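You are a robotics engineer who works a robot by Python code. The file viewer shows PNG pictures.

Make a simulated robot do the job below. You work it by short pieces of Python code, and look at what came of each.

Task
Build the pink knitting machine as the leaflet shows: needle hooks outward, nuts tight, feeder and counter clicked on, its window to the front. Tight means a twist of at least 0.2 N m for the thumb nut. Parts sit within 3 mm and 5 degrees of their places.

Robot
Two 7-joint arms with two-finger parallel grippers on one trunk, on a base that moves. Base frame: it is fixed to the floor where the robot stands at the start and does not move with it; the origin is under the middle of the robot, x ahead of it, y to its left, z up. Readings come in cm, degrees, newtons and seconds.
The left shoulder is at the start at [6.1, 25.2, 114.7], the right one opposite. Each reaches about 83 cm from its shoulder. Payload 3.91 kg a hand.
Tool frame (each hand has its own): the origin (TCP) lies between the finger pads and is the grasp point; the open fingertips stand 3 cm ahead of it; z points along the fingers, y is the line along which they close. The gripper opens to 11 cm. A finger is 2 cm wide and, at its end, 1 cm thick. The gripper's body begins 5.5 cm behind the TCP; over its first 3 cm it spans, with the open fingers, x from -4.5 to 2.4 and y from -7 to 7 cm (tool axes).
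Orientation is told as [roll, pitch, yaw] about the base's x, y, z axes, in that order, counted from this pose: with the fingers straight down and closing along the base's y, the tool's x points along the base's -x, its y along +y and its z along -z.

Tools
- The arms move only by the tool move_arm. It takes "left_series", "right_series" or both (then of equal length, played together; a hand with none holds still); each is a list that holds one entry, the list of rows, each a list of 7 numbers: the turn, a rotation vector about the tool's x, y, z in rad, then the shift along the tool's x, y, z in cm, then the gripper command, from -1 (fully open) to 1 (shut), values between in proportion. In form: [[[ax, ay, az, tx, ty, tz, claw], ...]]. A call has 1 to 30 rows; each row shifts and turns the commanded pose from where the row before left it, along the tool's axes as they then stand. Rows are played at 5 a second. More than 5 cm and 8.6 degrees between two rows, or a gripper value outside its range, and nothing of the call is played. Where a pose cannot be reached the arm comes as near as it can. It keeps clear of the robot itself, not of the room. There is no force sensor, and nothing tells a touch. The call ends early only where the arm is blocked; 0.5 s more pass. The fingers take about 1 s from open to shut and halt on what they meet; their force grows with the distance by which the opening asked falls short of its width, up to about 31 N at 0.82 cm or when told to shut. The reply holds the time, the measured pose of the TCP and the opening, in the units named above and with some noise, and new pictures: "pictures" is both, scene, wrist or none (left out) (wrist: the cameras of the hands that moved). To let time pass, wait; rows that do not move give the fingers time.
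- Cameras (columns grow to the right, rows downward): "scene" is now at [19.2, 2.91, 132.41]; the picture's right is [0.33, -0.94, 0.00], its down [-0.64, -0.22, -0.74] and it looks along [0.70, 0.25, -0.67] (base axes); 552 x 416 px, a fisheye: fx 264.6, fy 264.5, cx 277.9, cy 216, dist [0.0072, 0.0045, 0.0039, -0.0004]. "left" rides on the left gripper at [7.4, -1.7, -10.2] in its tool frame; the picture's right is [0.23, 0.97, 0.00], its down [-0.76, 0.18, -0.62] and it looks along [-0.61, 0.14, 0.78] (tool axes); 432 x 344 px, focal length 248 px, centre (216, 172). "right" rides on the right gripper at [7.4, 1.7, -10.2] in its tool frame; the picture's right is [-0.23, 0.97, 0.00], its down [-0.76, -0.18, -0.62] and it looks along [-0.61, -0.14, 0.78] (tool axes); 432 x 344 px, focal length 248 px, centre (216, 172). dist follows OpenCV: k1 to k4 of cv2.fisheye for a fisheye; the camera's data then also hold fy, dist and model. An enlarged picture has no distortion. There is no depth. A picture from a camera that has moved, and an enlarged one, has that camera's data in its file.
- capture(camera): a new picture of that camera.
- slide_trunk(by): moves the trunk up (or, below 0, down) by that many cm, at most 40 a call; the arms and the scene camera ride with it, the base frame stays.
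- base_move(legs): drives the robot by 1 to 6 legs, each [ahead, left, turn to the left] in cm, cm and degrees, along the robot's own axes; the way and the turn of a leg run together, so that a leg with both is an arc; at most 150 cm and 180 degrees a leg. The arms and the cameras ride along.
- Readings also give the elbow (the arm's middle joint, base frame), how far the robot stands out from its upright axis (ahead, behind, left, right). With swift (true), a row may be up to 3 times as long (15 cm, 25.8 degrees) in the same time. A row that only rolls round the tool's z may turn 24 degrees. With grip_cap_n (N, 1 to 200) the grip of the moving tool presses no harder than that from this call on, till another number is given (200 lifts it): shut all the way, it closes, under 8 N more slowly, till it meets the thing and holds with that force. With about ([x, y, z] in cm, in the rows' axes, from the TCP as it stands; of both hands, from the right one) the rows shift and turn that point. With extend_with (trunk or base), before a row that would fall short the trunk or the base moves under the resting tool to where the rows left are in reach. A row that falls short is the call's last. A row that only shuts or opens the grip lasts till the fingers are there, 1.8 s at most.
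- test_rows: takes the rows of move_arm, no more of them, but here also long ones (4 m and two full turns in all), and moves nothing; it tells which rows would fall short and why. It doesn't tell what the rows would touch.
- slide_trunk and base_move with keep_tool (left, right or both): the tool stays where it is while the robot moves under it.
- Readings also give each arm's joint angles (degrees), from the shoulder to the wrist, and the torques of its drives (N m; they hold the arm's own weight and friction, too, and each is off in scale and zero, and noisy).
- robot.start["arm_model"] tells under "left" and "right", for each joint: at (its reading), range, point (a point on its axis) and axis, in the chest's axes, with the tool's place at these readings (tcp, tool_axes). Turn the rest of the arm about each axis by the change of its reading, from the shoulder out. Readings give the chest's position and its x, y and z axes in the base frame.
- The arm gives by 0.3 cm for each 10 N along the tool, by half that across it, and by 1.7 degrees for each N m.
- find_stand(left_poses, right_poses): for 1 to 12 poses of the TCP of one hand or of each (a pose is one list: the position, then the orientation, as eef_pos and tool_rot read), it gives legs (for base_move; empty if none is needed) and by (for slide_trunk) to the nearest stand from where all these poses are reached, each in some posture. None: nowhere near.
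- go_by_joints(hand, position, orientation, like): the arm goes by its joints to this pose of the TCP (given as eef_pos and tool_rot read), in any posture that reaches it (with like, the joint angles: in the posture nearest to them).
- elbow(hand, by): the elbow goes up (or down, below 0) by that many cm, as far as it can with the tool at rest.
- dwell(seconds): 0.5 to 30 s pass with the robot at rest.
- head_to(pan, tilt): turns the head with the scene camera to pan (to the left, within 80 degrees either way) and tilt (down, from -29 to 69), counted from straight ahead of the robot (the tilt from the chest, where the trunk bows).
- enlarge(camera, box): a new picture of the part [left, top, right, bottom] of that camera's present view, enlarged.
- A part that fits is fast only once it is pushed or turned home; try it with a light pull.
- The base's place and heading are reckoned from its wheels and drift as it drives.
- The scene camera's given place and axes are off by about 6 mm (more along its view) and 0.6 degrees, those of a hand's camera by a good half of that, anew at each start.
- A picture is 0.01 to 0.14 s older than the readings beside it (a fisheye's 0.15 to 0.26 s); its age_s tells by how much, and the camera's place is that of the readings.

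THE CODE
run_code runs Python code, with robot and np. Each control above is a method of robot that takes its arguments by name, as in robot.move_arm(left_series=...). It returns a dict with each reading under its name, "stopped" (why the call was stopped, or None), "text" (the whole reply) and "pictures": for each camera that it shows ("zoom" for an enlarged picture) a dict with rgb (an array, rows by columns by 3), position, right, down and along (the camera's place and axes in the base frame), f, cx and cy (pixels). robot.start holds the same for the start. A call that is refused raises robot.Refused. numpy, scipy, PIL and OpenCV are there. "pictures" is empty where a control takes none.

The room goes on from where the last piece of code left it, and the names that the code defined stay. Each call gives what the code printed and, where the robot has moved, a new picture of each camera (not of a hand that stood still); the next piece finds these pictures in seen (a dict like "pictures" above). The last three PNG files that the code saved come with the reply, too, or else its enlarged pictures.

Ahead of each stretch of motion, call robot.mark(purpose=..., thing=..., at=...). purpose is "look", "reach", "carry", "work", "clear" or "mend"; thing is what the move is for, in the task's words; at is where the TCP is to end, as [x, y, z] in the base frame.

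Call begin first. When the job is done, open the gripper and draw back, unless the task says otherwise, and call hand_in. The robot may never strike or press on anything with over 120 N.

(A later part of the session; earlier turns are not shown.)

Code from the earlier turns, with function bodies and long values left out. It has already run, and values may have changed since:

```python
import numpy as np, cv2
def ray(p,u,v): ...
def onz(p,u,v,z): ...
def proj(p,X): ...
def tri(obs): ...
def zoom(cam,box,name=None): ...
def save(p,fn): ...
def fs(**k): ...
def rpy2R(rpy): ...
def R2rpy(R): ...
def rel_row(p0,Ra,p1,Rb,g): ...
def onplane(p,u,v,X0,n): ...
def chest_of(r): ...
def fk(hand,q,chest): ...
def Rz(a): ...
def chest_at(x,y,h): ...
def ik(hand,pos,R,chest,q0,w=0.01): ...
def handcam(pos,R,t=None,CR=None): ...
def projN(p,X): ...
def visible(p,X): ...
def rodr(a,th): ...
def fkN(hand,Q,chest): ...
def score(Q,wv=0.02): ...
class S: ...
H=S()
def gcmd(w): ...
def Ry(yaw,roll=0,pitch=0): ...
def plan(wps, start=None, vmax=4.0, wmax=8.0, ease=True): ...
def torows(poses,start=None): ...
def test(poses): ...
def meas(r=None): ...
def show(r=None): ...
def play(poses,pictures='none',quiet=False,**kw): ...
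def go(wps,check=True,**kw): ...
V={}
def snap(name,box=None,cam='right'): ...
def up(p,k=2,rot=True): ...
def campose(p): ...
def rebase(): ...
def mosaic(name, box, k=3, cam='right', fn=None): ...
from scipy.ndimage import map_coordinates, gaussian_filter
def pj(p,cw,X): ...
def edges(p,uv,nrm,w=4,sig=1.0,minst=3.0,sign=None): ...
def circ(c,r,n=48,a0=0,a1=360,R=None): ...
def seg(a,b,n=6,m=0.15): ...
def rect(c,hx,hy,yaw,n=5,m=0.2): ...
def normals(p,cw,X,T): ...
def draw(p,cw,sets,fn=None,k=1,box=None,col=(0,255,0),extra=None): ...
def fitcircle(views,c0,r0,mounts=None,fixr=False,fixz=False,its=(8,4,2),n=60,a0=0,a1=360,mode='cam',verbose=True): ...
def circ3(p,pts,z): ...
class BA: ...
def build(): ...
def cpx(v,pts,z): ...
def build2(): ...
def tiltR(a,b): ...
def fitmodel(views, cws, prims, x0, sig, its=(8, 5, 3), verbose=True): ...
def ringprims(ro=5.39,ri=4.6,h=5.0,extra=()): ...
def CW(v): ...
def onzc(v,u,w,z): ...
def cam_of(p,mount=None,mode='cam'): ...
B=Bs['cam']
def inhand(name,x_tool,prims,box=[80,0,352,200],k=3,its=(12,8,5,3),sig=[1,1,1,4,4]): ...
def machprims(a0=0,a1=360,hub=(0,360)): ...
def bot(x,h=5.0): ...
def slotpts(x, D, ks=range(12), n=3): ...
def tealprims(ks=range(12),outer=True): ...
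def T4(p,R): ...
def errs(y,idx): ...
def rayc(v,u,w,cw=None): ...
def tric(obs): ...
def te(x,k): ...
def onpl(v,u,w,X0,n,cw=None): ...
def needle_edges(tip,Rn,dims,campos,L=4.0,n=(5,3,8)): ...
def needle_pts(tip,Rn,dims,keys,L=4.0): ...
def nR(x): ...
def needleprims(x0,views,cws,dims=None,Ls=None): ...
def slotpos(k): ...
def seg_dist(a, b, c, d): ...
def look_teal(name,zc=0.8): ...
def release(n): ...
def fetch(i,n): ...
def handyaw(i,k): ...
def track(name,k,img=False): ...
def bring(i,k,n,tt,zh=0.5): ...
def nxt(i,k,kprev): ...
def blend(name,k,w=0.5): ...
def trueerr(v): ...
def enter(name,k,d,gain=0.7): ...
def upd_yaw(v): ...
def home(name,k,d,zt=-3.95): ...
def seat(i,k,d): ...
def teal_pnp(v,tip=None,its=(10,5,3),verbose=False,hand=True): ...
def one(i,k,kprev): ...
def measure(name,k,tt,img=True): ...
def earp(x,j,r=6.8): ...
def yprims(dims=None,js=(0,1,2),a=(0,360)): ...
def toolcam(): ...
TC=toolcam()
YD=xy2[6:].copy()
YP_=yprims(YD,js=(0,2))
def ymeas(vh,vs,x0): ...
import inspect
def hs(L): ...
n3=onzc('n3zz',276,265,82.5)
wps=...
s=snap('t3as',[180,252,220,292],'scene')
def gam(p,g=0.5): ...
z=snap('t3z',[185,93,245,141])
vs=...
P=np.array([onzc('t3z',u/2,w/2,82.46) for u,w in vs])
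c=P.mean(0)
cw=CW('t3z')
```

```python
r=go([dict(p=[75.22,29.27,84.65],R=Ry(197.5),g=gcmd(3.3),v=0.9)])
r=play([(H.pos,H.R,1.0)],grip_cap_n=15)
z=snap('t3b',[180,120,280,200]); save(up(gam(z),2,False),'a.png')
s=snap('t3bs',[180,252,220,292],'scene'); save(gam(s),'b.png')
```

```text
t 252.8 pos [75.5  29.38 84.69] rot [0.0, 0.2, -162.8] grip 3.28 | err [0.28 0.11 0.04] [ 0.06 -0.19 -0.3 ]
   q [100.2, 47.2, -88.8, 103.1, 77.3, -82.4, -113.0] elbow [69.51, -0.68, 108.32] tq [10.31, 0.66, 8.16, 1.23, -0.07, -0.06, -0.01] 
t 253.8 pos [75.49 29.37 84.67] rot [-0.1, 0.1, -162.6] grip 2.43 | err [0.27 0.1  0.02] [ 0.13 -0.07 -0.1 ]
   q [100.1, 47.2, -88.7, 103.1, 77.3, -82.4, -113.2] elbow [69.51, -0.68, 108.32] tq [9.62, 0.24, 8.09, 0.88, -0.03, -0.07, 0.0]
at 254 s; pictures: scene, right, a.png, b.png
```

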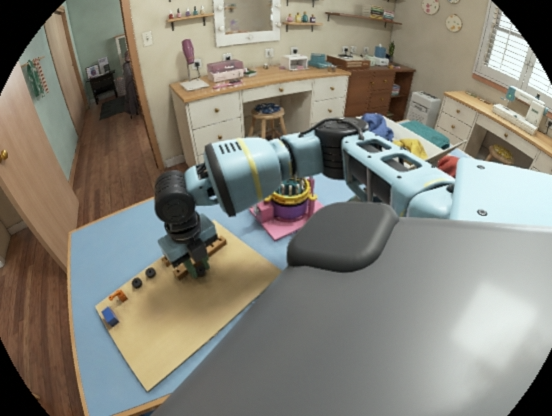

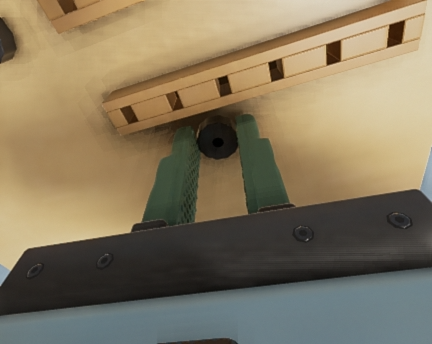

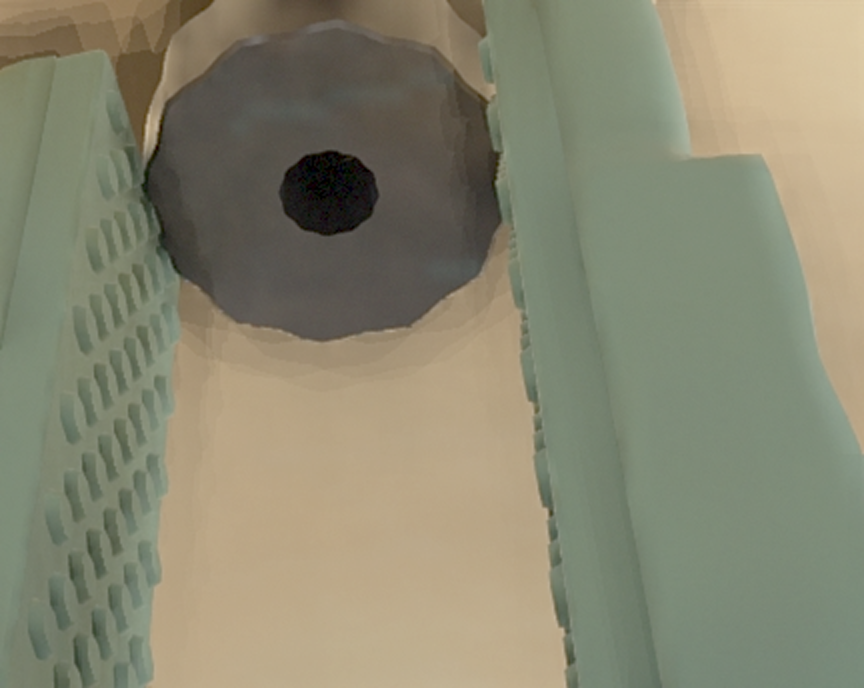

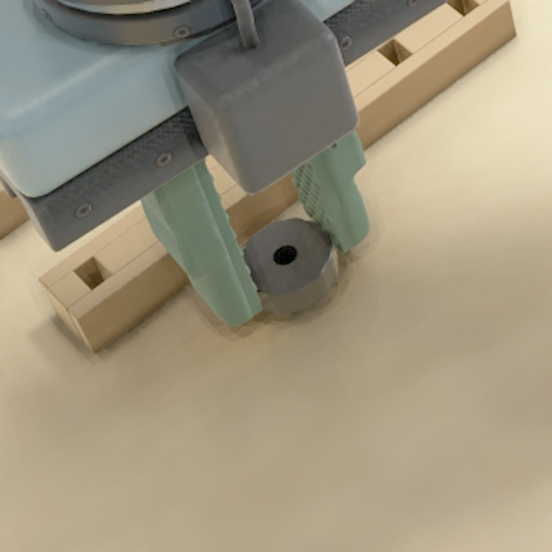

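```python
def nut_outline(c,ph,rv=1.28,rw=1.215,ks=range(12),n=3,R=None):
    X=[];T=[]
    for k in ks:
        a=np.radians(ph+30*k+np.array([0,15,30])); rr=np.array([rv,rw,rv]); P=np.c_[rr*np.cos(a),rr*np.sin(a),0*a]
        for i in (0,1):
            x,t=seg(P[i],P[i+1],2,0.3); X.append(x);T.append(t)
    X=np.vstack(X);T=np.vstack(T)
    if R is not None: X=X@R.T;T=T@R.T
    return X+np.array(c),T
def nut_tool(v,x0=None,fn=None,free_z=True):
    V[v+'g']=gam(V[v]); g=v+'g'
    if x0 is None:
        im=np.asarray(V[v]['rgb']).astype(float).sum(2); im=gaussian_filter(im,6); w,u=np.unravel_index(im.argmin(),im.shape)
        d=TC[1]@np.array([(u-V[v]['cx'])/V[v]['f'],(w-V[v]['cy'])/V[v]['f'],1]); p=TC[0]+d*(2.15-TC[0][2])/d[2]; x0=[p[0],p[1],2.15,0]
    hole=lambda x:circ(x[:3],0.33,36)
    x=fitmodel([g],[TC],[(hole,)],x0,[0.3,0.3,0.001,1],its=(14,8,4),verbose=False)
    best=None
    for ph in (0,7.5,15,22.5):
        f=lambda x:nut_outline(x[:3],x[3],ks=[10,11,0,1,4,5,6,7])
        y=fitmodel([g],[TC],[(hole,),(f,)],[*x[:3],ph],[0.3,0.3,0.3 if free_z else 0.001,20],its=(7,4,3),verbose=False)
        X,T=f(y); uv,nr=normals(V[g],TC,X,T); e_,ok=edges(V[g],uv,nr,4); sc=np.where(ok,np.minimum(np.abs(((uv-e_)*nr).sum(1)),2),2).mean()
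        if best is None or sc<best[0]: best=(sc,y)
    y=best[1]
    if fn: draw(V[g],TC,[hole(y)[0],nut_outline(y[:3],y[3])[0]],fn,2)
    print('nut in tool',y.round(3),'score',round(best[0],2)); return y
z=snap('t3c',[185,112,253,166]); y=nut_tool('t3c',fn='a.png')
y0=nut_tool('t3z',x0=[-0.1,-0.11,4.45,0])
```

```text
nut in tool [-0.29  0.05  2.28 15.07] score 0.35
nut in tool [-0.06 -0.1   4.31 12.21] score 1.16
at 254 s; pictures: a.png
```

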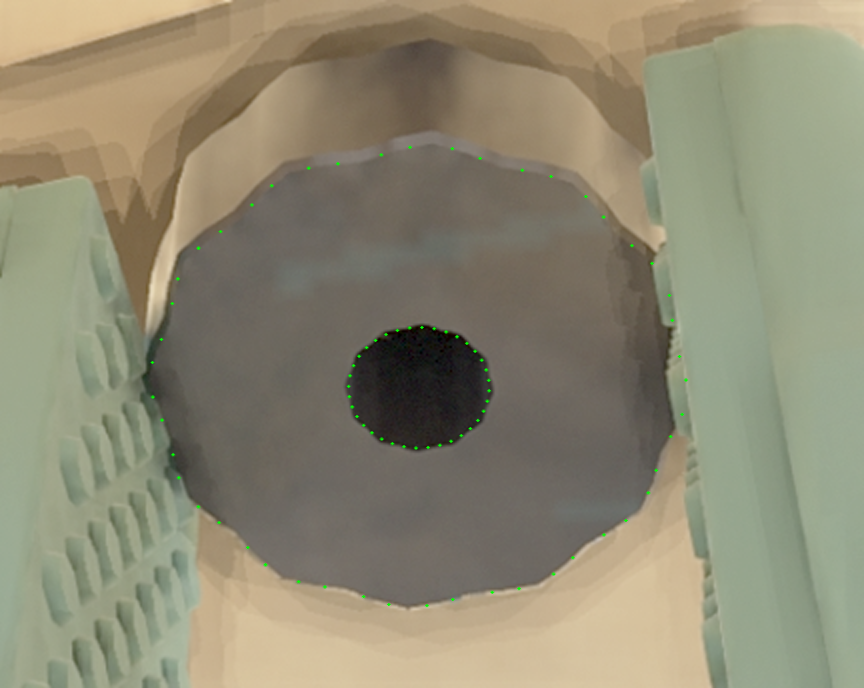

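```python
NT=np.array([-0.24,0.06,2.2])
robot.mark(purpose='carry',thing='thumb nut',at=[85.0,7.8,92.7])
p0=H.pos.copy()
wps=[dict(p=p0+[-0.1,0,3.0],v=1.5),dict(p=[78,23.5,94],R=Ry(198.5),v=3),dict(p=[84.2,10.2,96.2],R=Ry(200),v=3),dict(p=[85.0,7.8,95.3],v=1.0)]
r=go(wps)
m=mosaic('A1h',[150,70,290,190],5)
s=snap('A1s',[252,165,292,205],'scene'); save(s,'b.png')
```

```text
t 257.1 pos [85.07  7.84 95.25] rot [0.3, -0.1, -160.0] grip 2.43 | err [ 0.07  0.04 -0.05] [-0.32 -0.01  0.  ]
   q [105.5, 73.3, -79.1, 96.7, 87.1, -92.0, -149.3] elbow [63.33, -13.78, 113.65] tq [12.21, 2.83, 8.63, -0.04, -0.18, 0.08, -0.05]
at 257 s; pictures: scene, right, A1h.png, b.png
```

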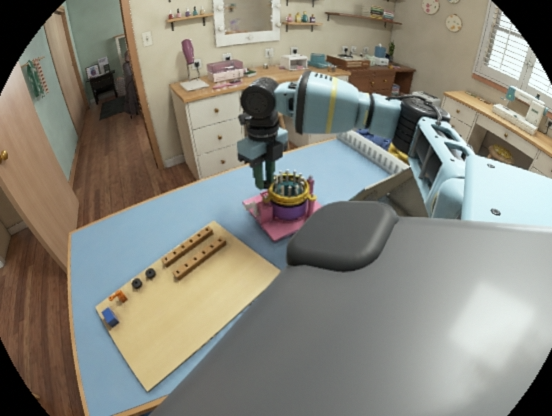

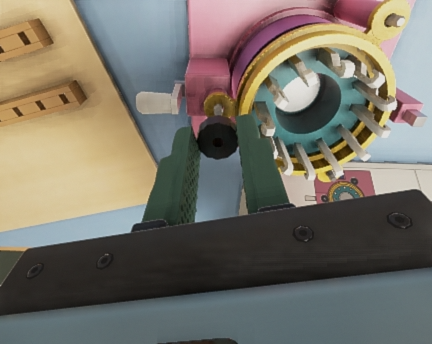

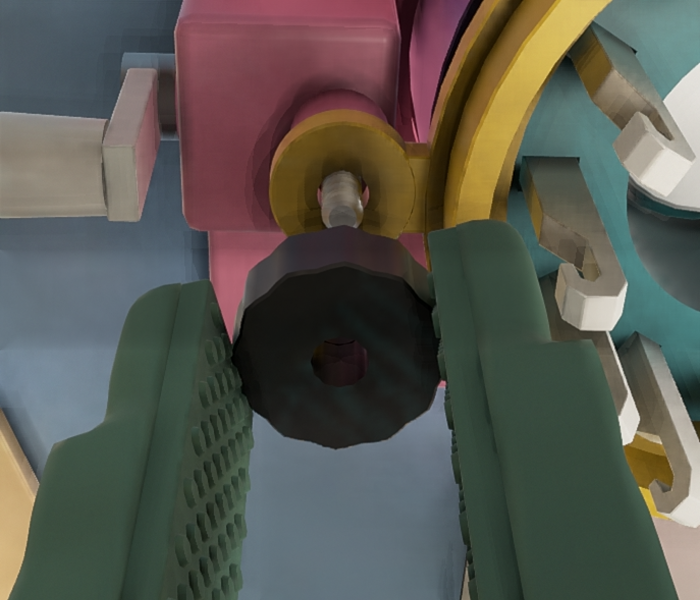

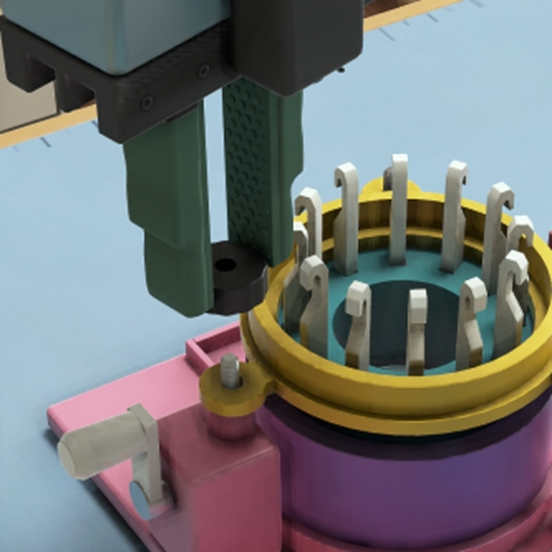

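```python
z=snap('A1z',[178,90,258,162]); 
a=cv2.resize(gam(z)['rgb'],None,fx=2.5,fy=2.5,interpolation=cv2.INTER_CUBIC); save(a,'a.png'); print(z['rgb'].shape)
save(cv2.resize(gam(V['A1s'])['rgb'][230:430,170:300],None,fx=5,fy=5,interpolation=cv2.INTER_CUBIC),'b.png')
```

```text
(344, 432, 3)
at 257 s; pictures: a.png, b.png
```

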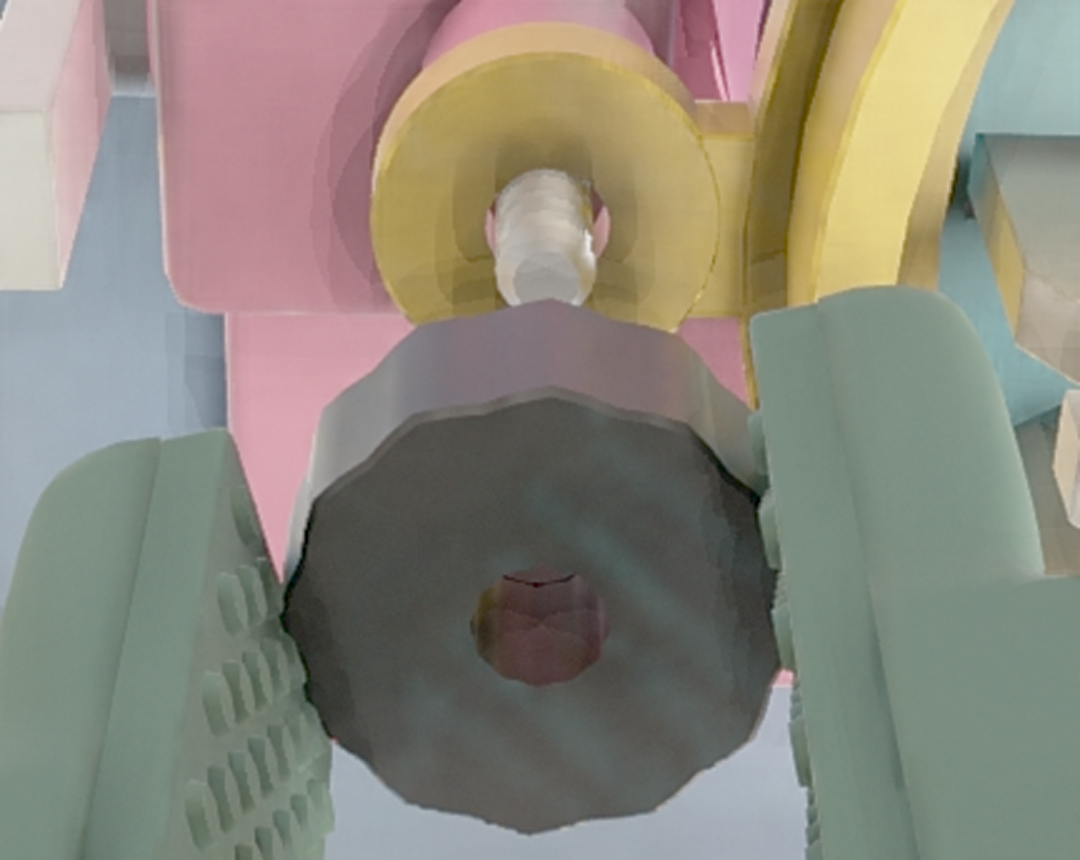

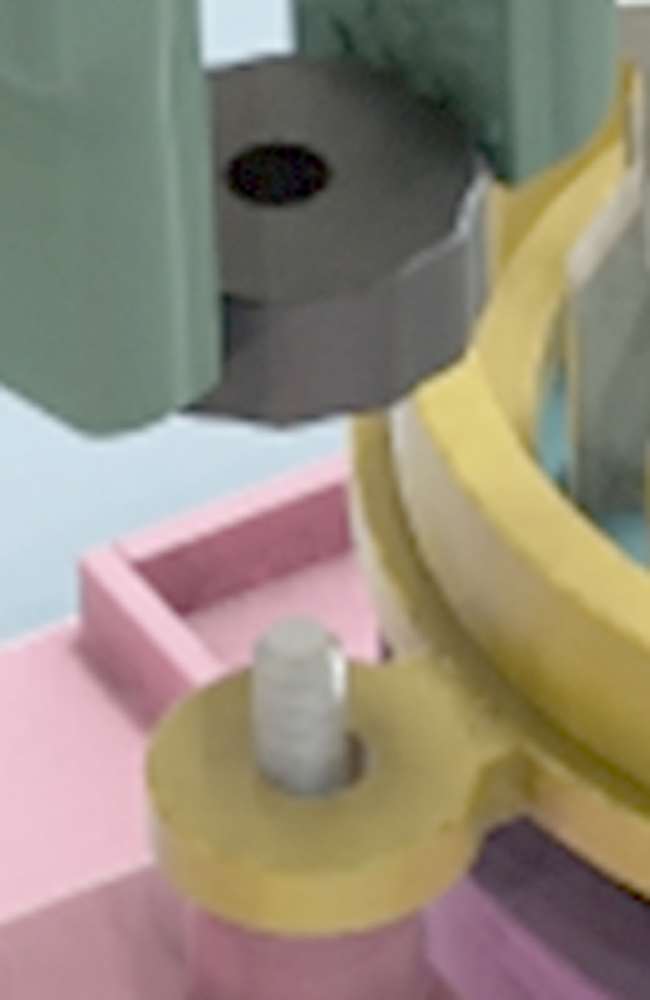

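```python
tip,e1=tric([('A1z',546/2.5,281/2.5),('A1s',170+297/5,230+637/5)])
nut,e2=tric([('A1z',540/2.5,627/2.5),('A1s',170+278/5,230+175/5)])
ear,e3=tric([('A1z',546/2.5,210/2.5),('A1s',170+312/5,230+765/5)])
print('tip',tip,e1,'nut',nut,e2,'ear',ear,e3,'diff',tip-nut)
cw=CW('A1z'); tl=lambda X,cw=cw:TC[0]+TC[1]@(cw[1].T@(X-cw[0]))
print('tool: tip',tl(tip),'nut',tl(nut),'ear',tl(ear))
print('hand only',onzc('A1z',546/2.5,281/2.5,89.4),onzc('A1z',540/2.5,627/2.5,95.25-2.2))
print('scene only',onzc('A1s',170+297/5,230+637/5,89.4),onzc('A1s',170+278/5,230+175/5,95.25-2.2))
```

```text
tip [84.97  7.68 89.36] [0.05, 0.05] nut [84.88  7.74 93.13] [0.04, 0.04] ear [84.93  7.64 88.29] [0.03, 0.03] diff [ 0.08 -0.06 -3.77]
tool: tip [-0.12  0.1   5.91] nut [-0.19  0.04  2.15] ear [-0.17  0.12  6.99]
hand only [84.96  7.63 89.4 ] [84.82  7.7  93.05]
scene only [84.93  7.75 89.4 ] [84.98  7.74 93.05]
at 257 s; pictures: none, as the robot has not moved
```

```python
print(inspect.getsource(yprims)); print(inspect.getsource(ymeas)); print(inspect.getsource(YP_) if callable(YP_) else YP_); print(YD)
m=mosaic('A1m',[130,0,430,200],3)
```

```text
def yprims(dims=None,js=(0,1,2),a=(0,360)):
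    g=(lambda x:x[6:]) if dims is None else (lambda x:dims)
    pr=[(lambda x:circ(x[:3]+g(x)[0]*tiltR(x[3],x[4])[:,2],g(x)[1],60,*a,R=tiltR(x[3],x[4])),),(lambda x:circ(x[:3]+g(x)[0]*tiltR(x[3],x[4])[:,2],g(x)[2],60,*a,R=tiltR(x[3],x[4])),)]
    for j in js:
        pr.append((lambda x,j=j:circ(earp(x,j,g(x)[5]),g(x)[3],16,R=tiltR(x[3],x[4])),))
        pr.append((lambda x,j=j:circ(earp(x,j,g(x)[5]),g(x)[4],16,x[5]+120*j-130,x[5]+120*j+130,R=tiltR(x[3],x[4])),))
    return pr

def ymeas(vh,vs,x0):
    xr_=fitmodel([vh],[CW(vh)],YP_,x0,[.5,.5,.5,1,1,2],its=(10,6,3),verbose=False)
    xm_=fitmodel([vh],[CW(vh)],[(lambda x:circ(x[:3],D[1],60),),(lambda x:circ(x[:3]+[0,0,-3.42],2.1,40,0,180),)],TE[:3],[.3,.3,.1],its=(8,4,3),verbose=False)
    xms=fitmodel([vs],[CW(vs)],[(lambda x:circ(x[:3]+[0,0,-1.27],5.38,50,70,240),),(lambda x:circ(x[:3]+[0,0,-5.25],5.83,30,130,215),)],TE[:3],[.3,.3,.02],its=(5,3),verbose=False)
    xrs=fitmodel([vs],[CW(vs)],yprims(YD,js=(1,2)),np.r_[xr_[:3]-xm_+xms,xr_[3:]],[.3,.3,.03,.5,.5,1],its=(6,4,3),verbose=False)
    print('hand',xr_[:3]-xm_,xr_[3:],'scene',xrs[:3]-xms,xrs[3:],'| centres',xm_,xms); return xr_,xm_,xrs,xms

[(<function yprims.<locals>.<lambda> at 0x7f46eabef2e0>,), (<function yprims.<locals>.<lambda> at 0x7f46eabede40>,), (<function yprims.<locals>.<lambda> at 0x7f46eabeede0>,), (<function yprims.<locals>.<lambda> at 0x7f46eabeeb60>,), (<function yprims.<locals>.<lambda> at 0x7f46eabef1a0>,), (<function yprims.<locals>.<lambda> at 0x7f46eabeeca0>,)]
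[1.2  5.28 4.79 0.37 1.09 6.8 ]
at 257 s; pictures: A1m.png
```

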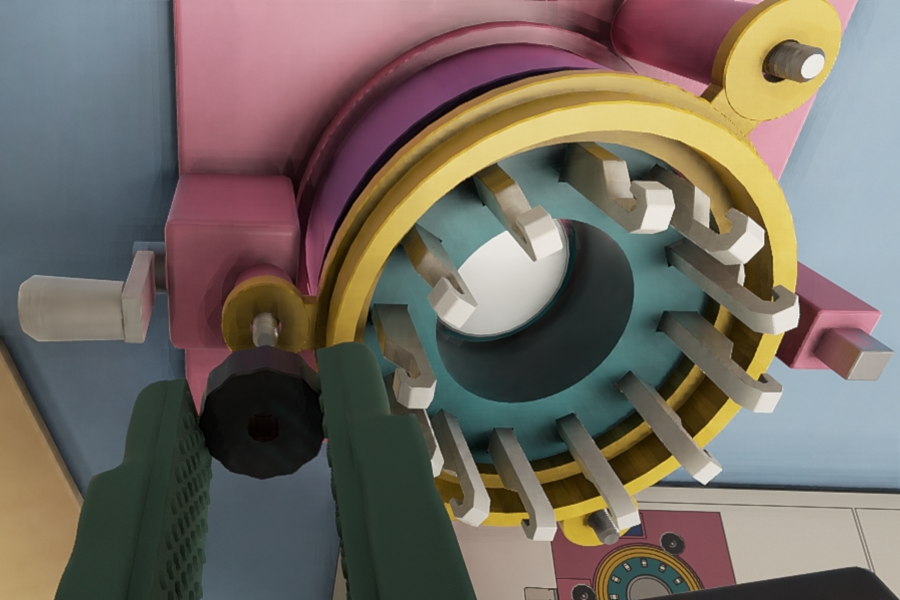

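```python
def ringfit(v,x0,fn=None,its=(10,6,3)):
    cw=CW(v); x=fitmodel([v],[cw],YP_,x0,[.5,.5,.5,0.7,0.7,2],its=its,verbose=False)
    if fn: draw(V[v],cw,[p[0](x)[0] for p in YP_],fn,1)
    return x
def totool(v,X):
    cw=CW(v); return TC[0]+TC[1]@(cw[1].T@(X-cw[0]))
YR=ringfit('A1m',[85.55,0.93,88.35,0,0,95.3],'a.png'); print(YR)
for j in range(3): print(j,earp(YR,j,6.8),totool('A1m',earp(YR,j,6.8)))
```

```text
[85.51  0.82 88.34  0.27 -0.09 95.66]
0 [84.84  7.59 88.37] [-0.27  0.14  6.91]
1 [79.99 -3.14 88.31] [-8.49  8.57  7.03]
2 [91.71 -1.98 88.34] [ 2.92 11.47  7.  ]
at 257 s; pictures: a.png
```

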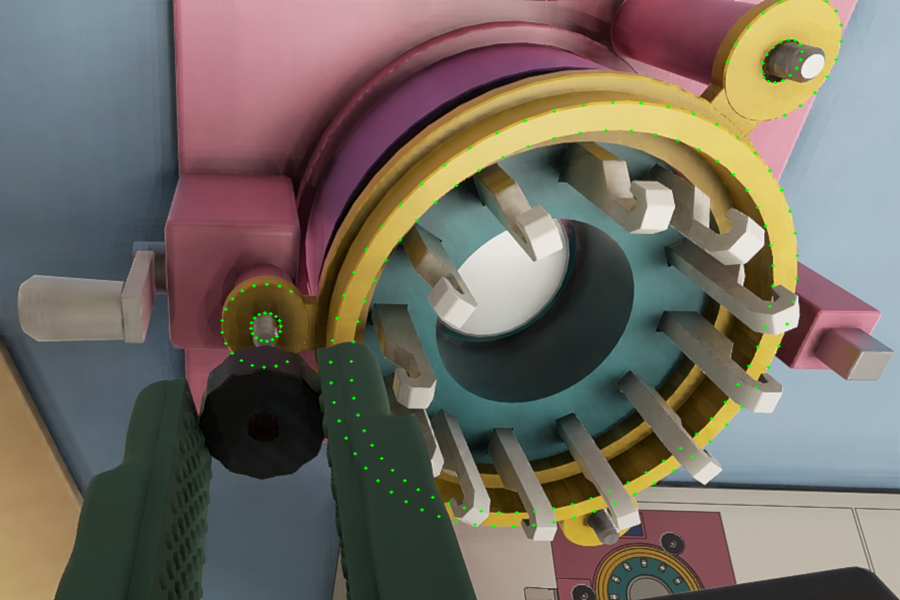

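```python
for v in ['A1z','A1m','A1h']:
    print(v,CW(v)[0],V[v]['position'],V[v]['f'],V[v]['cx'],V[v]['cy'])
X=earp(YR,0,6.8); Xt=totool('A1m',X)
print(pj(V['A1z'],TC,Xt)*2.5, pj(V['A1m'],TC,np.array([-0.17,0.12,6.99])),pj(V['A1m'],TC,Xt))
Rt=TC[1]@CW('A1m')[1].T
im1=draw(gam(V['A1z']),TC,[circ(Xt,1.09,40,R=Rt)[0],circ(Xt,0.365,16,R=Rt)[0]],None,2)
im2=draw(gam(V['A1m']),TC,[circ(Xt,1.09,40,R=Rt)[0],circ(Xt,0.365,16,R=Rt)[0]],None,5,box=[200,260,340,397])
save(hs([im1,im2]),'a.png')
```

```text
A1z [ 92.51   8.86 105.67] [ 92.57   8.8  105.59] 1184.1 206.4 391.8
A1m [ 92.51   8.86 105.67] [ 92.57   8.8  105.59] 743.4000000000001 258.0 516.0
A1h [ 92.51   8.86 105.67] [ 92.57   8.8  105.59] 1239.0 330.0 510.0
[[547.75 228.06]] [[264.31 322.24]] [[265.97 327.29]]
at 257 s; pictures: a.png
```

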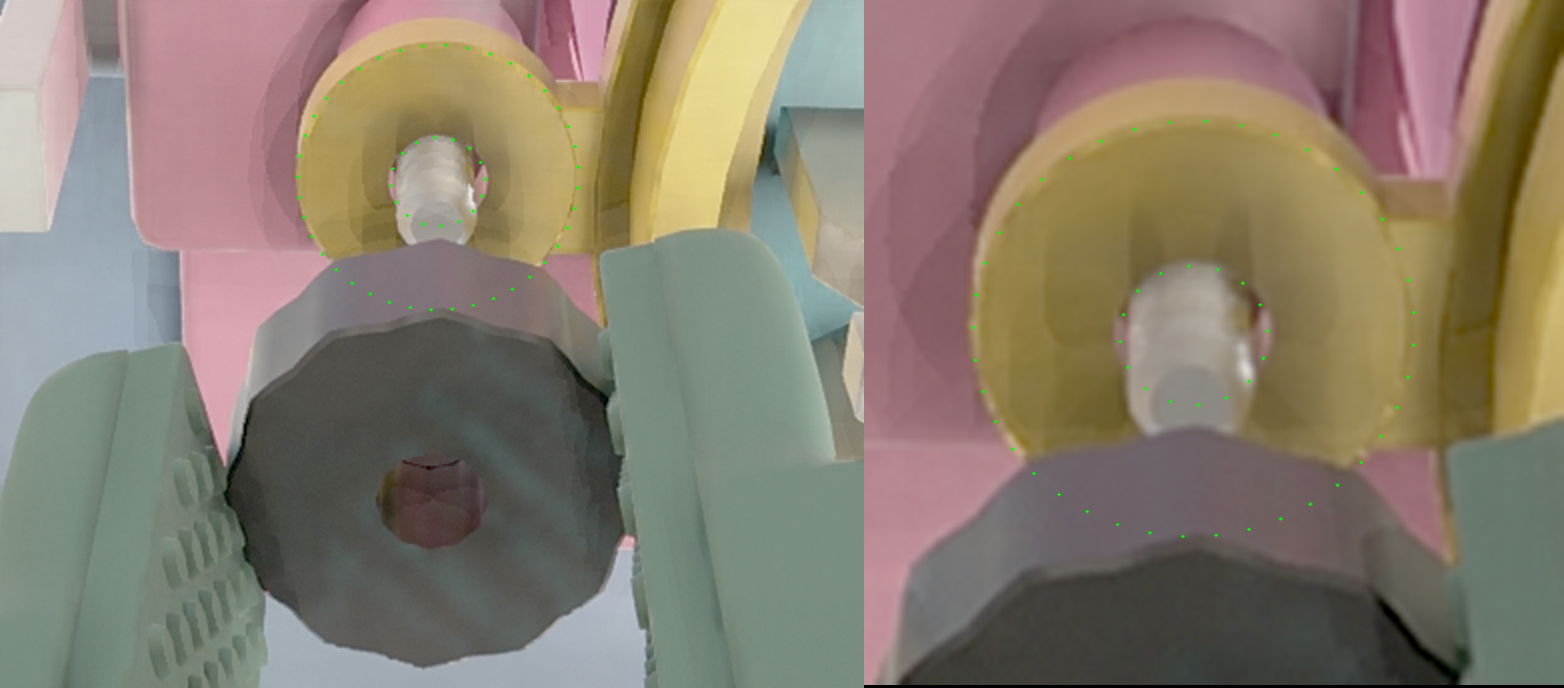

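```python
xs=fitmodel(['A1s'],[CW('A1s')],[(lambda x:circ(x,1.09,30,-20,230),),(lambda x:circ(x+[0,0,-0.45],1.09,16,90,210),)],[84.9,7.66,88.35],[.3,.3,.001],its=(5,3))
uv=pj(V['A1s'],CW('A1s'),xs)[0]; print((uv-[170,230])*5)
ear,e3=tric([('A1z',547.5/2.5,227/2.5),('A1s',*uv)]); print(ear,e3,tip-ear,tl(ear))
im=draw(gam(V['A1s']),CW('A1s'),[circ(xs,1.09,30)[0],circ(xs,0.365,16)[0],circ(xs+(tip-ear),0.19,12)[0]],'a.png',10,box=[190,340,280,425])
```

```text
fit [84.85  7.72 88.35] | 0.6(28) 0.5(16)
[311.65 767.57]
[84.85  7.65 88.34] [0.06, 0.06] [0.11 0.03 1.02] [-0.24  0.09  6.94]
at 257 s; pictures: a.png
```

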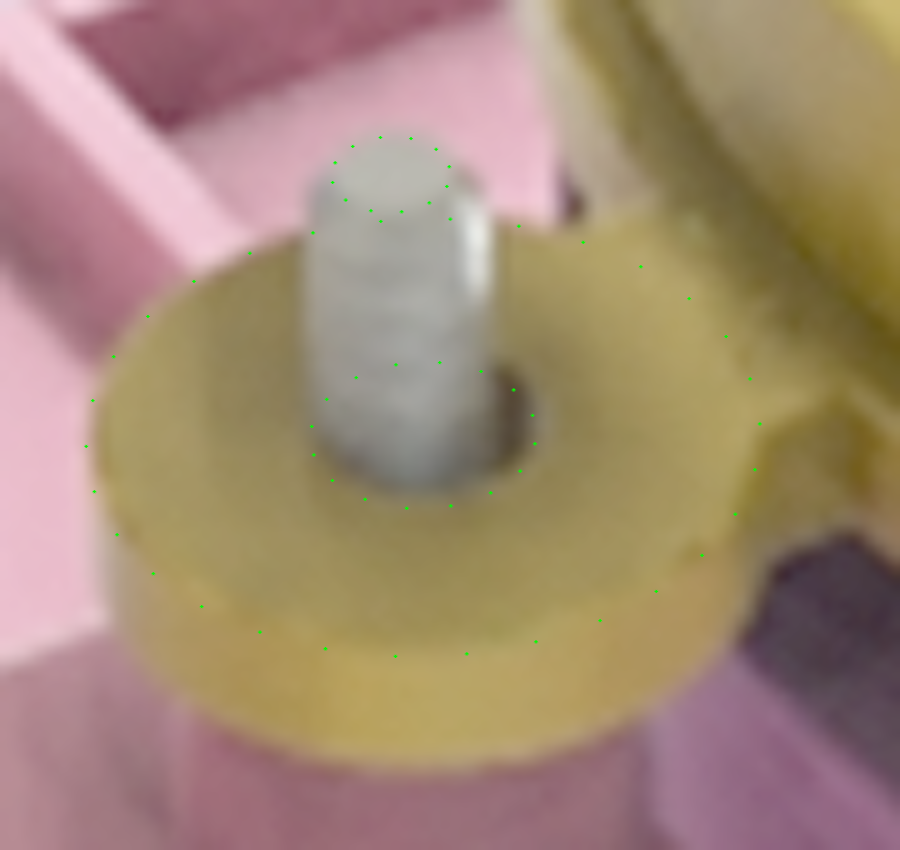

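```python
r=go([dict(p=H.pos+[0.07,-0.055,-2.15],v=0.7)])
m=mosaic('A2m',[130,0,430,200],3)
Y2=ringfit('A2m',YR,'A2m.png'); e=totool('A2m',earp(Y2,0,6.8)); tp=totool('A2m',earp(Y2,0,6.8)+[0.10,0.03,1.02]); print(Y2,e,tp)
s=snap('A2s',[252,165,292,205],'scene'); save(cv2.resize(gam(s)['rgb'][270:430,170:300],None,fx=5,fy=5,interpolation=cv2.INTER_CUBIC),'b.png')
```

```text
t 258.3 pos [85.18  7.68 93.08] rot [0.5, 0.0, -160.1] grip 2.43 | err [ 0.11 -0.07 -0.07] [-0.47 -0.17 -0.1 ]
   q [105.2, 73.1, -82.6, 95.7, 86.6, -88.2, -149.8] elbow [63.29, -13.76, 113.26] tq [12.35, 1.95, 8.78, -0.39, -0.02, 0.02, -0.02] 
[85.48  0.81 88.47  0.41 -0.27 95.45] [-0.38 -0.08  4.51] [-0.27 -0.07  3.49]
at 258 s; pictures: scene, right, A2m.png, b.png
```

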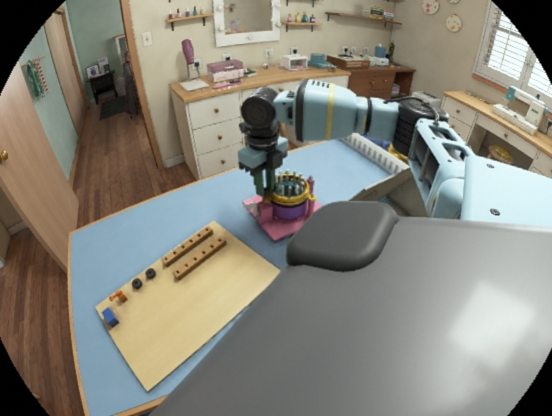

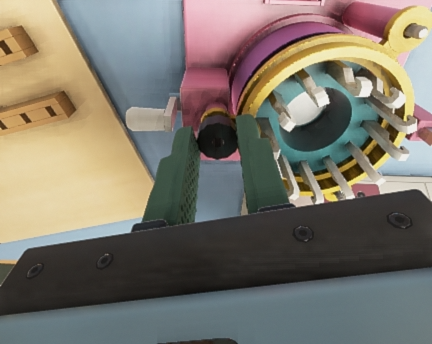

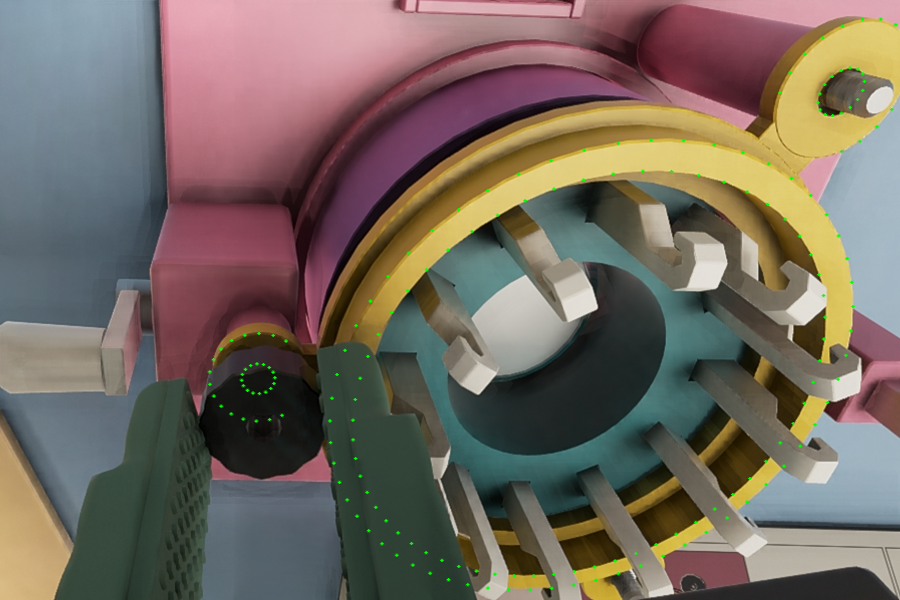

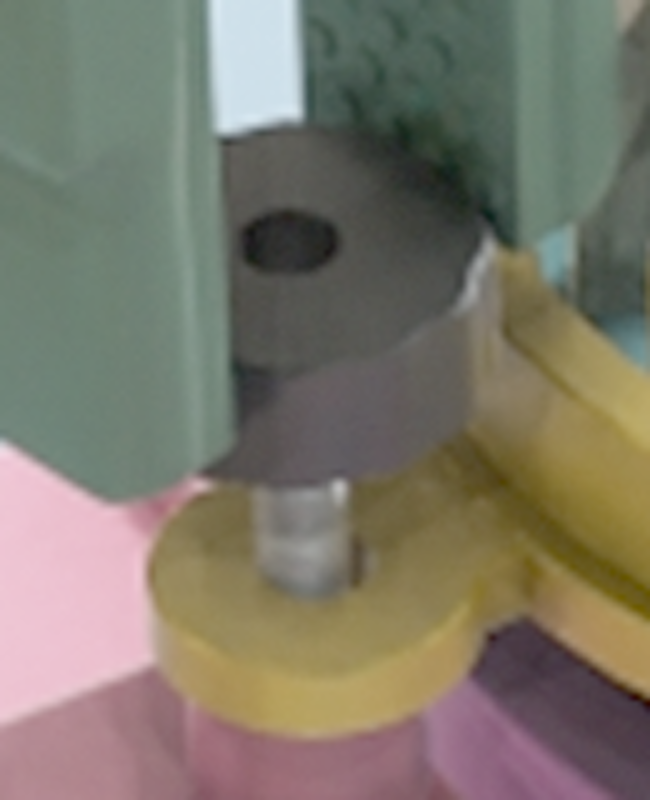

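```python
def fingermask(v,X,w=2.6):
    # True where a world point is not hidden by fingers / nut / body in a hand view
    uv=pj(V[v],CW(v),X); f=V[v]['f']/247.8; b=np.c_[(uv[:,0]-V[v]['cx'])/f+216,(uv[:,1]-V[v]['cy'])/f+172]
    ok=np.ones(len(X),bool)
    for P in ([(140,226),(158,158),(176,124),(196,122),(200,116),(235,112),(258,112),(264,136),(274,136),(294,208),(243,216),(238,162),(200,162),(198,222)],[(0,250),(432,184),(432,344),(0,344)]):
        c=np.array(P,np.float32); ok&=np.array([cv2.pointPolygonTest(c,(float(u),float(w_)),True)<-1.5 for u,w_ in b])
    return ok
def ringfit2(v,x0,sig,fn=None,its=(8,5,3)):
    cw=CW(v); pr=[]
    for i,p in enumerate(YP_):
        if i in (2,4,6): continue
        k=fingermask(v,p[0](np.array(x0))[0])
        if k.sum()>2: pr.append((lambda x,p=p,k=k:tuple(a[k] for a in p[0](x)),))
    x=fitmodel([v],[cw],pr,x0,sig,its=its,verbose=True)
    if fn: draw(V[v],cw,[p[0](x)[0] for p in pr],fn,1)
    return x
for v in ['A1m','A2m']:
    for sg in ([.5,.5,.5,.7,.7,2],[.5,.5,.01,.05,.05,1]):
        x=ringfit2(v,[85.51,0.82,88.34,0,0,95.6],sg); print(v,totool(v,earp(x,0,6.8)))
print('scene nut',onzc('A2s',170+290/5,270+242/5,90.93),'before',onzc('A1s',170+278/5,230+175/5,93.10),'tip',onzc('A1s',170+297/5,230+637/5,89.36))
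xs2=fitmodel(['A2s'],[CW('A2s')],[(lambda x:circ(x,1.09,30,60,230),),(lambda x:circ(x+[0,0,-0.45],1.09,16,90,210),)],[84.9,7.66,88.35],[.3,.3,.001],its=(5,3))
xs1=fitmodel(['A1s'],[CW('A1s')],[(lambda x:circ(x,1.09,30,60,230),),(lambda x:circ(x+[0,0,-0.45],1.09,16,90,210),)],[84.9,7.66,88.35],[.3,.3,.001],its=(5,3))
```

```text
fit [85.51  0.83 88.35  0.26 -0.04 95.65] | 0.7(43) 0.2(42) 0.5(9) 0.2(12)
A1m [-0.27  0.13  6.9 ]
fit [85.51  0.82 88.33  0.03 -0.02 95.74] | 0.7(43) 0.2(42) 0.5(9) 0.2(12)
A1m [-0.28  0.13  6.94]
fit [85.46  0.73 88.37  0.06  0.02 95.71] | 0.8(38) 0.3(39) 0.9(4) 0.4(12)
A2m [-0.46 -0.02  4.65]
fit [85.46  0.71 88.35 -0.01  0.01 95.77] | 0.8(38) 0.3(39) 1.1(4) 0.5(12)
A2m [-0.47 -0.01  4.68]
scene nut [85.02  7.69 90.93] before [84.92  7.77 93.1 ] tip [84.97  7.73 89.36]
fit [84.84  7.69 88.35] | 1.4(30) 0.3(16)
fit [84.85  7.71 88.35] | 0.7(28) 0.6(16)
at 258 s; pictures: none, as the robot has not moved
```

```python
def scn(name,box=[252,165,292,205],crop=(270,430,170,300),fn='b.png'):
    s=snap(name,box,'scene'); im=cv2.resize(gam(s)['rgb'][crop[0]:crop[1],crop[2]:crop[3]],None,fx=5,fy=5,interpolation=cv2.INTER_CUBIC)
    if fn: save(im,fn)
    return im
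def avgread(n=6):
    P=[];T=[];Q=[]
    for i in range(n):
        r=robot.test_rows(right_series=[[[0,0,0,0,0,0,0]]])
        if 'right_eef_pos' not in r: return None
        P.append(r['right_eef_pos']);T.append(r['right_joint torques'])
    return np.mean(P,0),np.mean(T,0)
r=go([dict(p=H.pos+[-0.09,0.04,-0.08],t=1),dict(p=H.pos+[-0.09,0.04,-0.55],v=0.16)])
m=mosaic('A3m',[130,0,430,200],3)
x=ringfit2('A3m',[85.46,0.73,88.37,0,0,95.6],[.5,.5,.5,.2,.2,2],'A3m.png'); print(totool('A3m',earp(x,0,6.8)))
scn('A3s'); print(avgread())
```

```text
t 259.7 pos [84.97  7.82 92.48] rot [0.2, -0.1, -160.1] grip 2.44 | err [-0.01  0.04 -0.12] [-0.22  0.03 -0.1 ]
   q [104.4, 73.1, -82.8, 96.1, 86.3, -87.4, -149.5] elbow [63.28, -13.81, 113.31] tq [12.67, 2.25, 9.21, 0.15, -0.14, 0.05, 0.04] 
fit [85.39  0.75 88.37  0.16  0.16 95.85] | 1.0(34) 0.2(39) 0.1(8)
[-0.39  0.1   4.06]
None
at 260 s; pictures: scene, right, A3m.png, b.png
```

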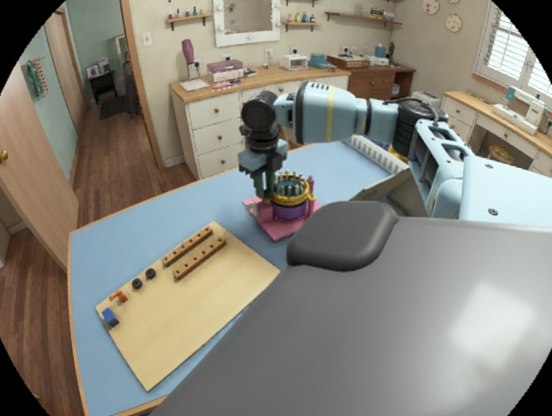

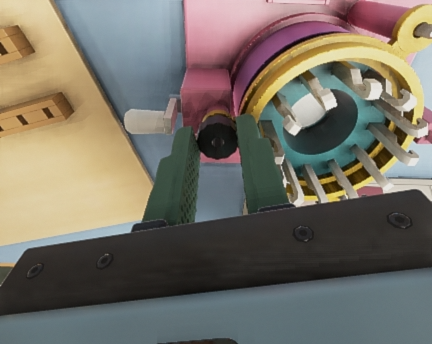

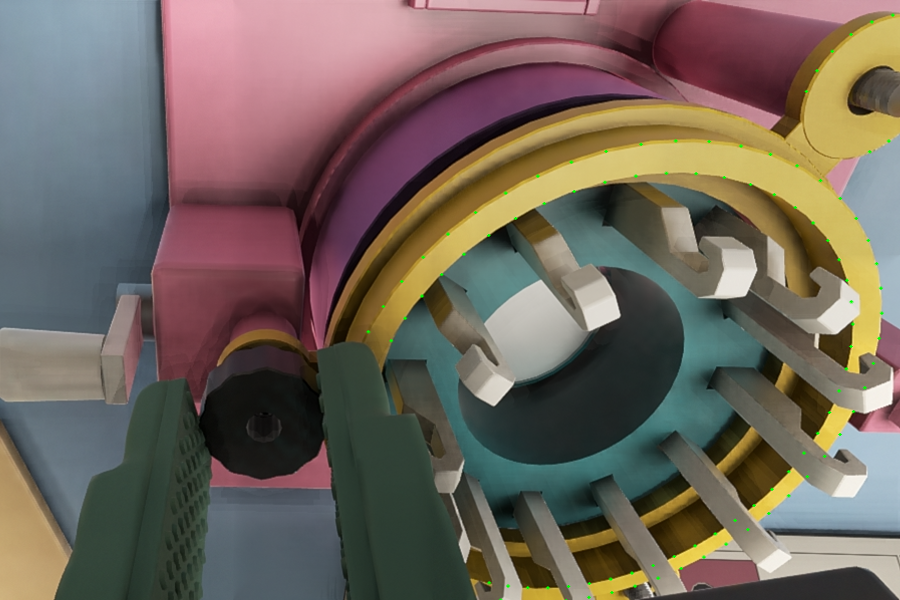

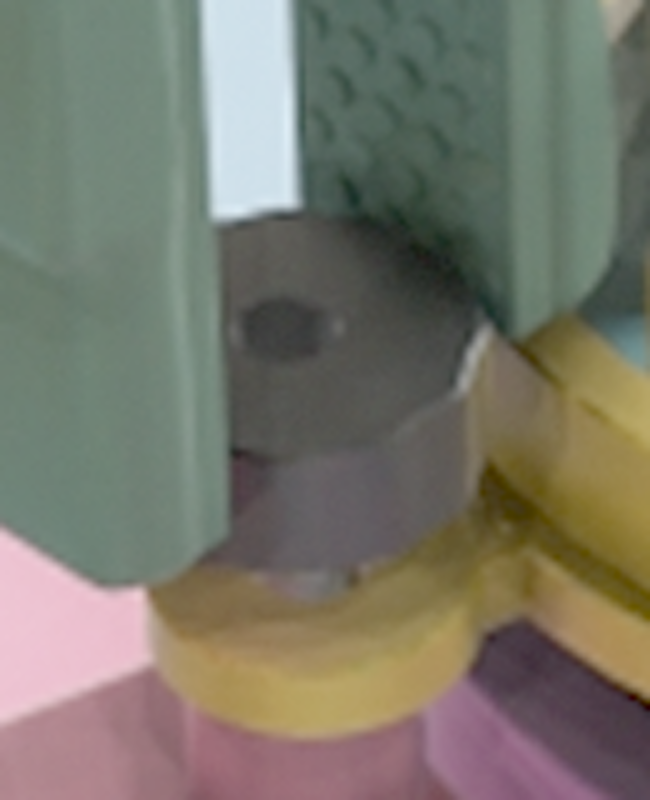

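```python
def about(S,nt,yaw,z):
    R=Ry(yaw); p=np.array([S[0],S[1],0])-R@np.array([nt[0],nt[1],0]); p[2]=z; return p,R
def arc(S,nt,y0,y1,z0,z1,g,step=12,ease=True):
    n=max(1,int(np.ceil(abs(y1-y0)/step))); w=np.ones(n+(1 if ease and n>=3 else 0))
    if ease and n>=3: w[0]=w[-1]=0.5
    t=np.cumsum(w)/w.sum()
    return [(*about(S,nt,y0+(y1-y0)*s,z0+(z1-z0)*s),g) for s in t]
nt=np.array([-0.24,0.07]); SA=H.pos+H.R@np.array([*nt,0]); print(SA)
robot.mark(purpose='work',thing='thumb nut',at=[84.8,7.9,92.3])
z0=H.pos[2]
poses=arc(SA,nt,200,108,z0,z0-0.05,1.0,step=8)+[(*about(SA,nt,108,z0-0.05-d),1.0) for d in (0.1,0.2,0.3)]
print(test(poses))
r=play(poses)
m=mosaic('A4m',[60,0,400,200],3)
x=ringfit2('A4m',[85.46,0.78,88.37,0,0,95.6],[.5,.5,.5,.2,.2,2],'A4m.png'); print(totool('A4m',earp(x,0,6.8)))
scn('A4s');
```

```text
[84.78  7.64 92.6 ]
every row is in reach
t 263.1 pos [84.98  7.46 92.48] rot [0.0, -0.2, 107.8] grip 2.42 | err [0.06 0.03 0.23] [ 0.19  0.06 -0.2 ]
   q [102.3, 73.7, -80.4, 96.0, 86.3, -87.4, -58.2] elbow [62.95, -14.16, 112.88] tq [9.99, 3.45, 7.36, -0.72, -0.58, 0.29, 0.03] 
fit [85.36  0.85 88.43 -0.12 -0.   95.6 ] | 0.3(28) 0.4(24) -1.0(0)
[-0.24  0.17  3.99]
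at 263 s; pictures: scene, right, A4m.png, b.png
```

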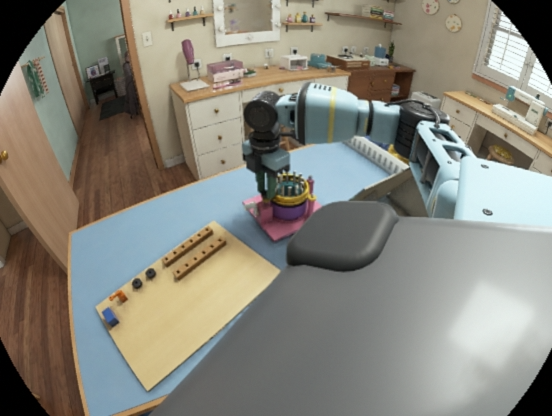

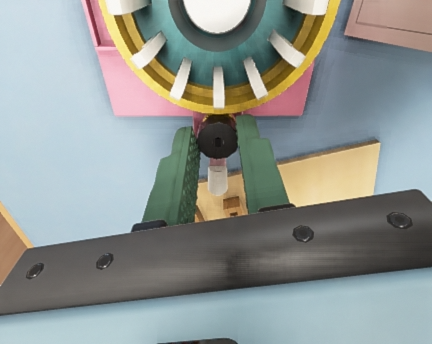

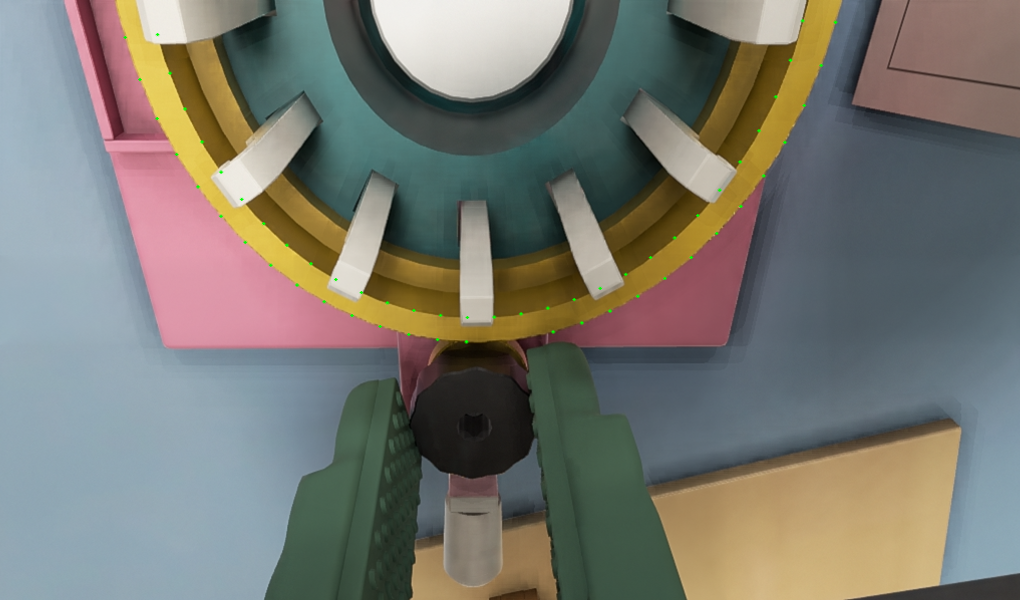

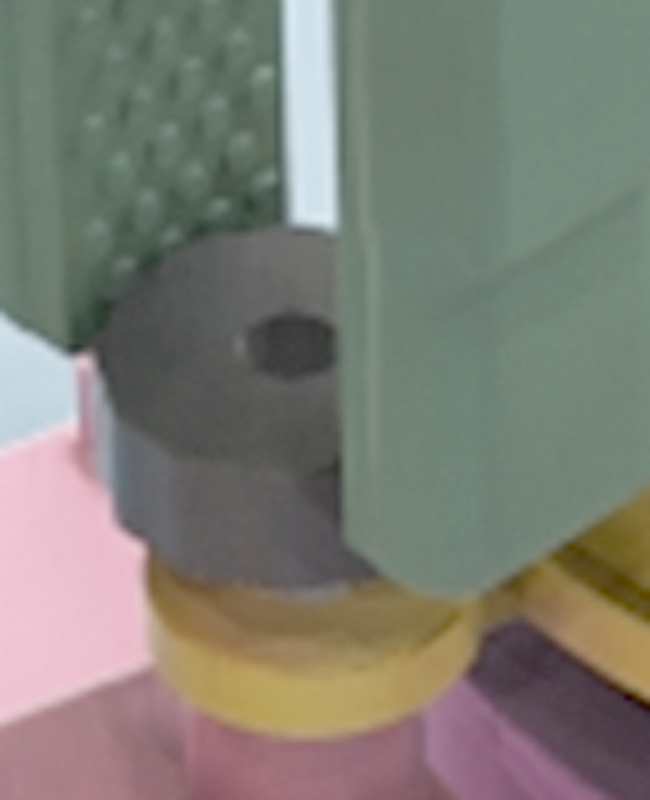

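```python
z1=H.pos[2]
r=play(arc(SA,nt,108,80,z1,z1+0.08,1.0,step=8))
r=play([(H.pos+[0,0,0.1],H.R,gcmd(2.6)),(H.pos+[0,0,0.2],H.R,gcmd(3.0)),(H.pos+[0,0,0.3],H.R,gcmd(3.0)),(H.pos+[0,0,1.15],H.R,gcmd(3.0))])
z=snap('A5z',[178,90,258,162]); save(up(gam(z),2,False),'a.png')
scn('A5s');
```

```text
t 264.5 pos [84.85  7.55 92.48] rot [0.2, 0.2, 79.5] grip 2.42 | err [0.04 0.16 0.15] [-0.16  0.23 -0.5 ]
   q [105.8, 74.0, -83.8, 96.7, 87.0, -87.3, -29.4] elbow [62.89, -13.93, 113.24] tq [11.01, 2.92, 8.09, -0.43, -0.16, -0.04, -0.03] 
t 266.1 pos [84.83  7.45 93.49] rot [0.1, 0.2, 80.0] grip 3.01 | err [0.02 0.06 0.01] [-0.18  0.13 -0.  ]
   q [106.6, 74.1, -82.9, 96.7, 87.4, -88.9, -30.0] elbow [62.86, -13.93, 113.25] tq [12.01, 2.04, 8.65, -0.26, -0.02, -0.05, -0.04]
at 266 s; pictures: scene, right, a.png, b.png
```

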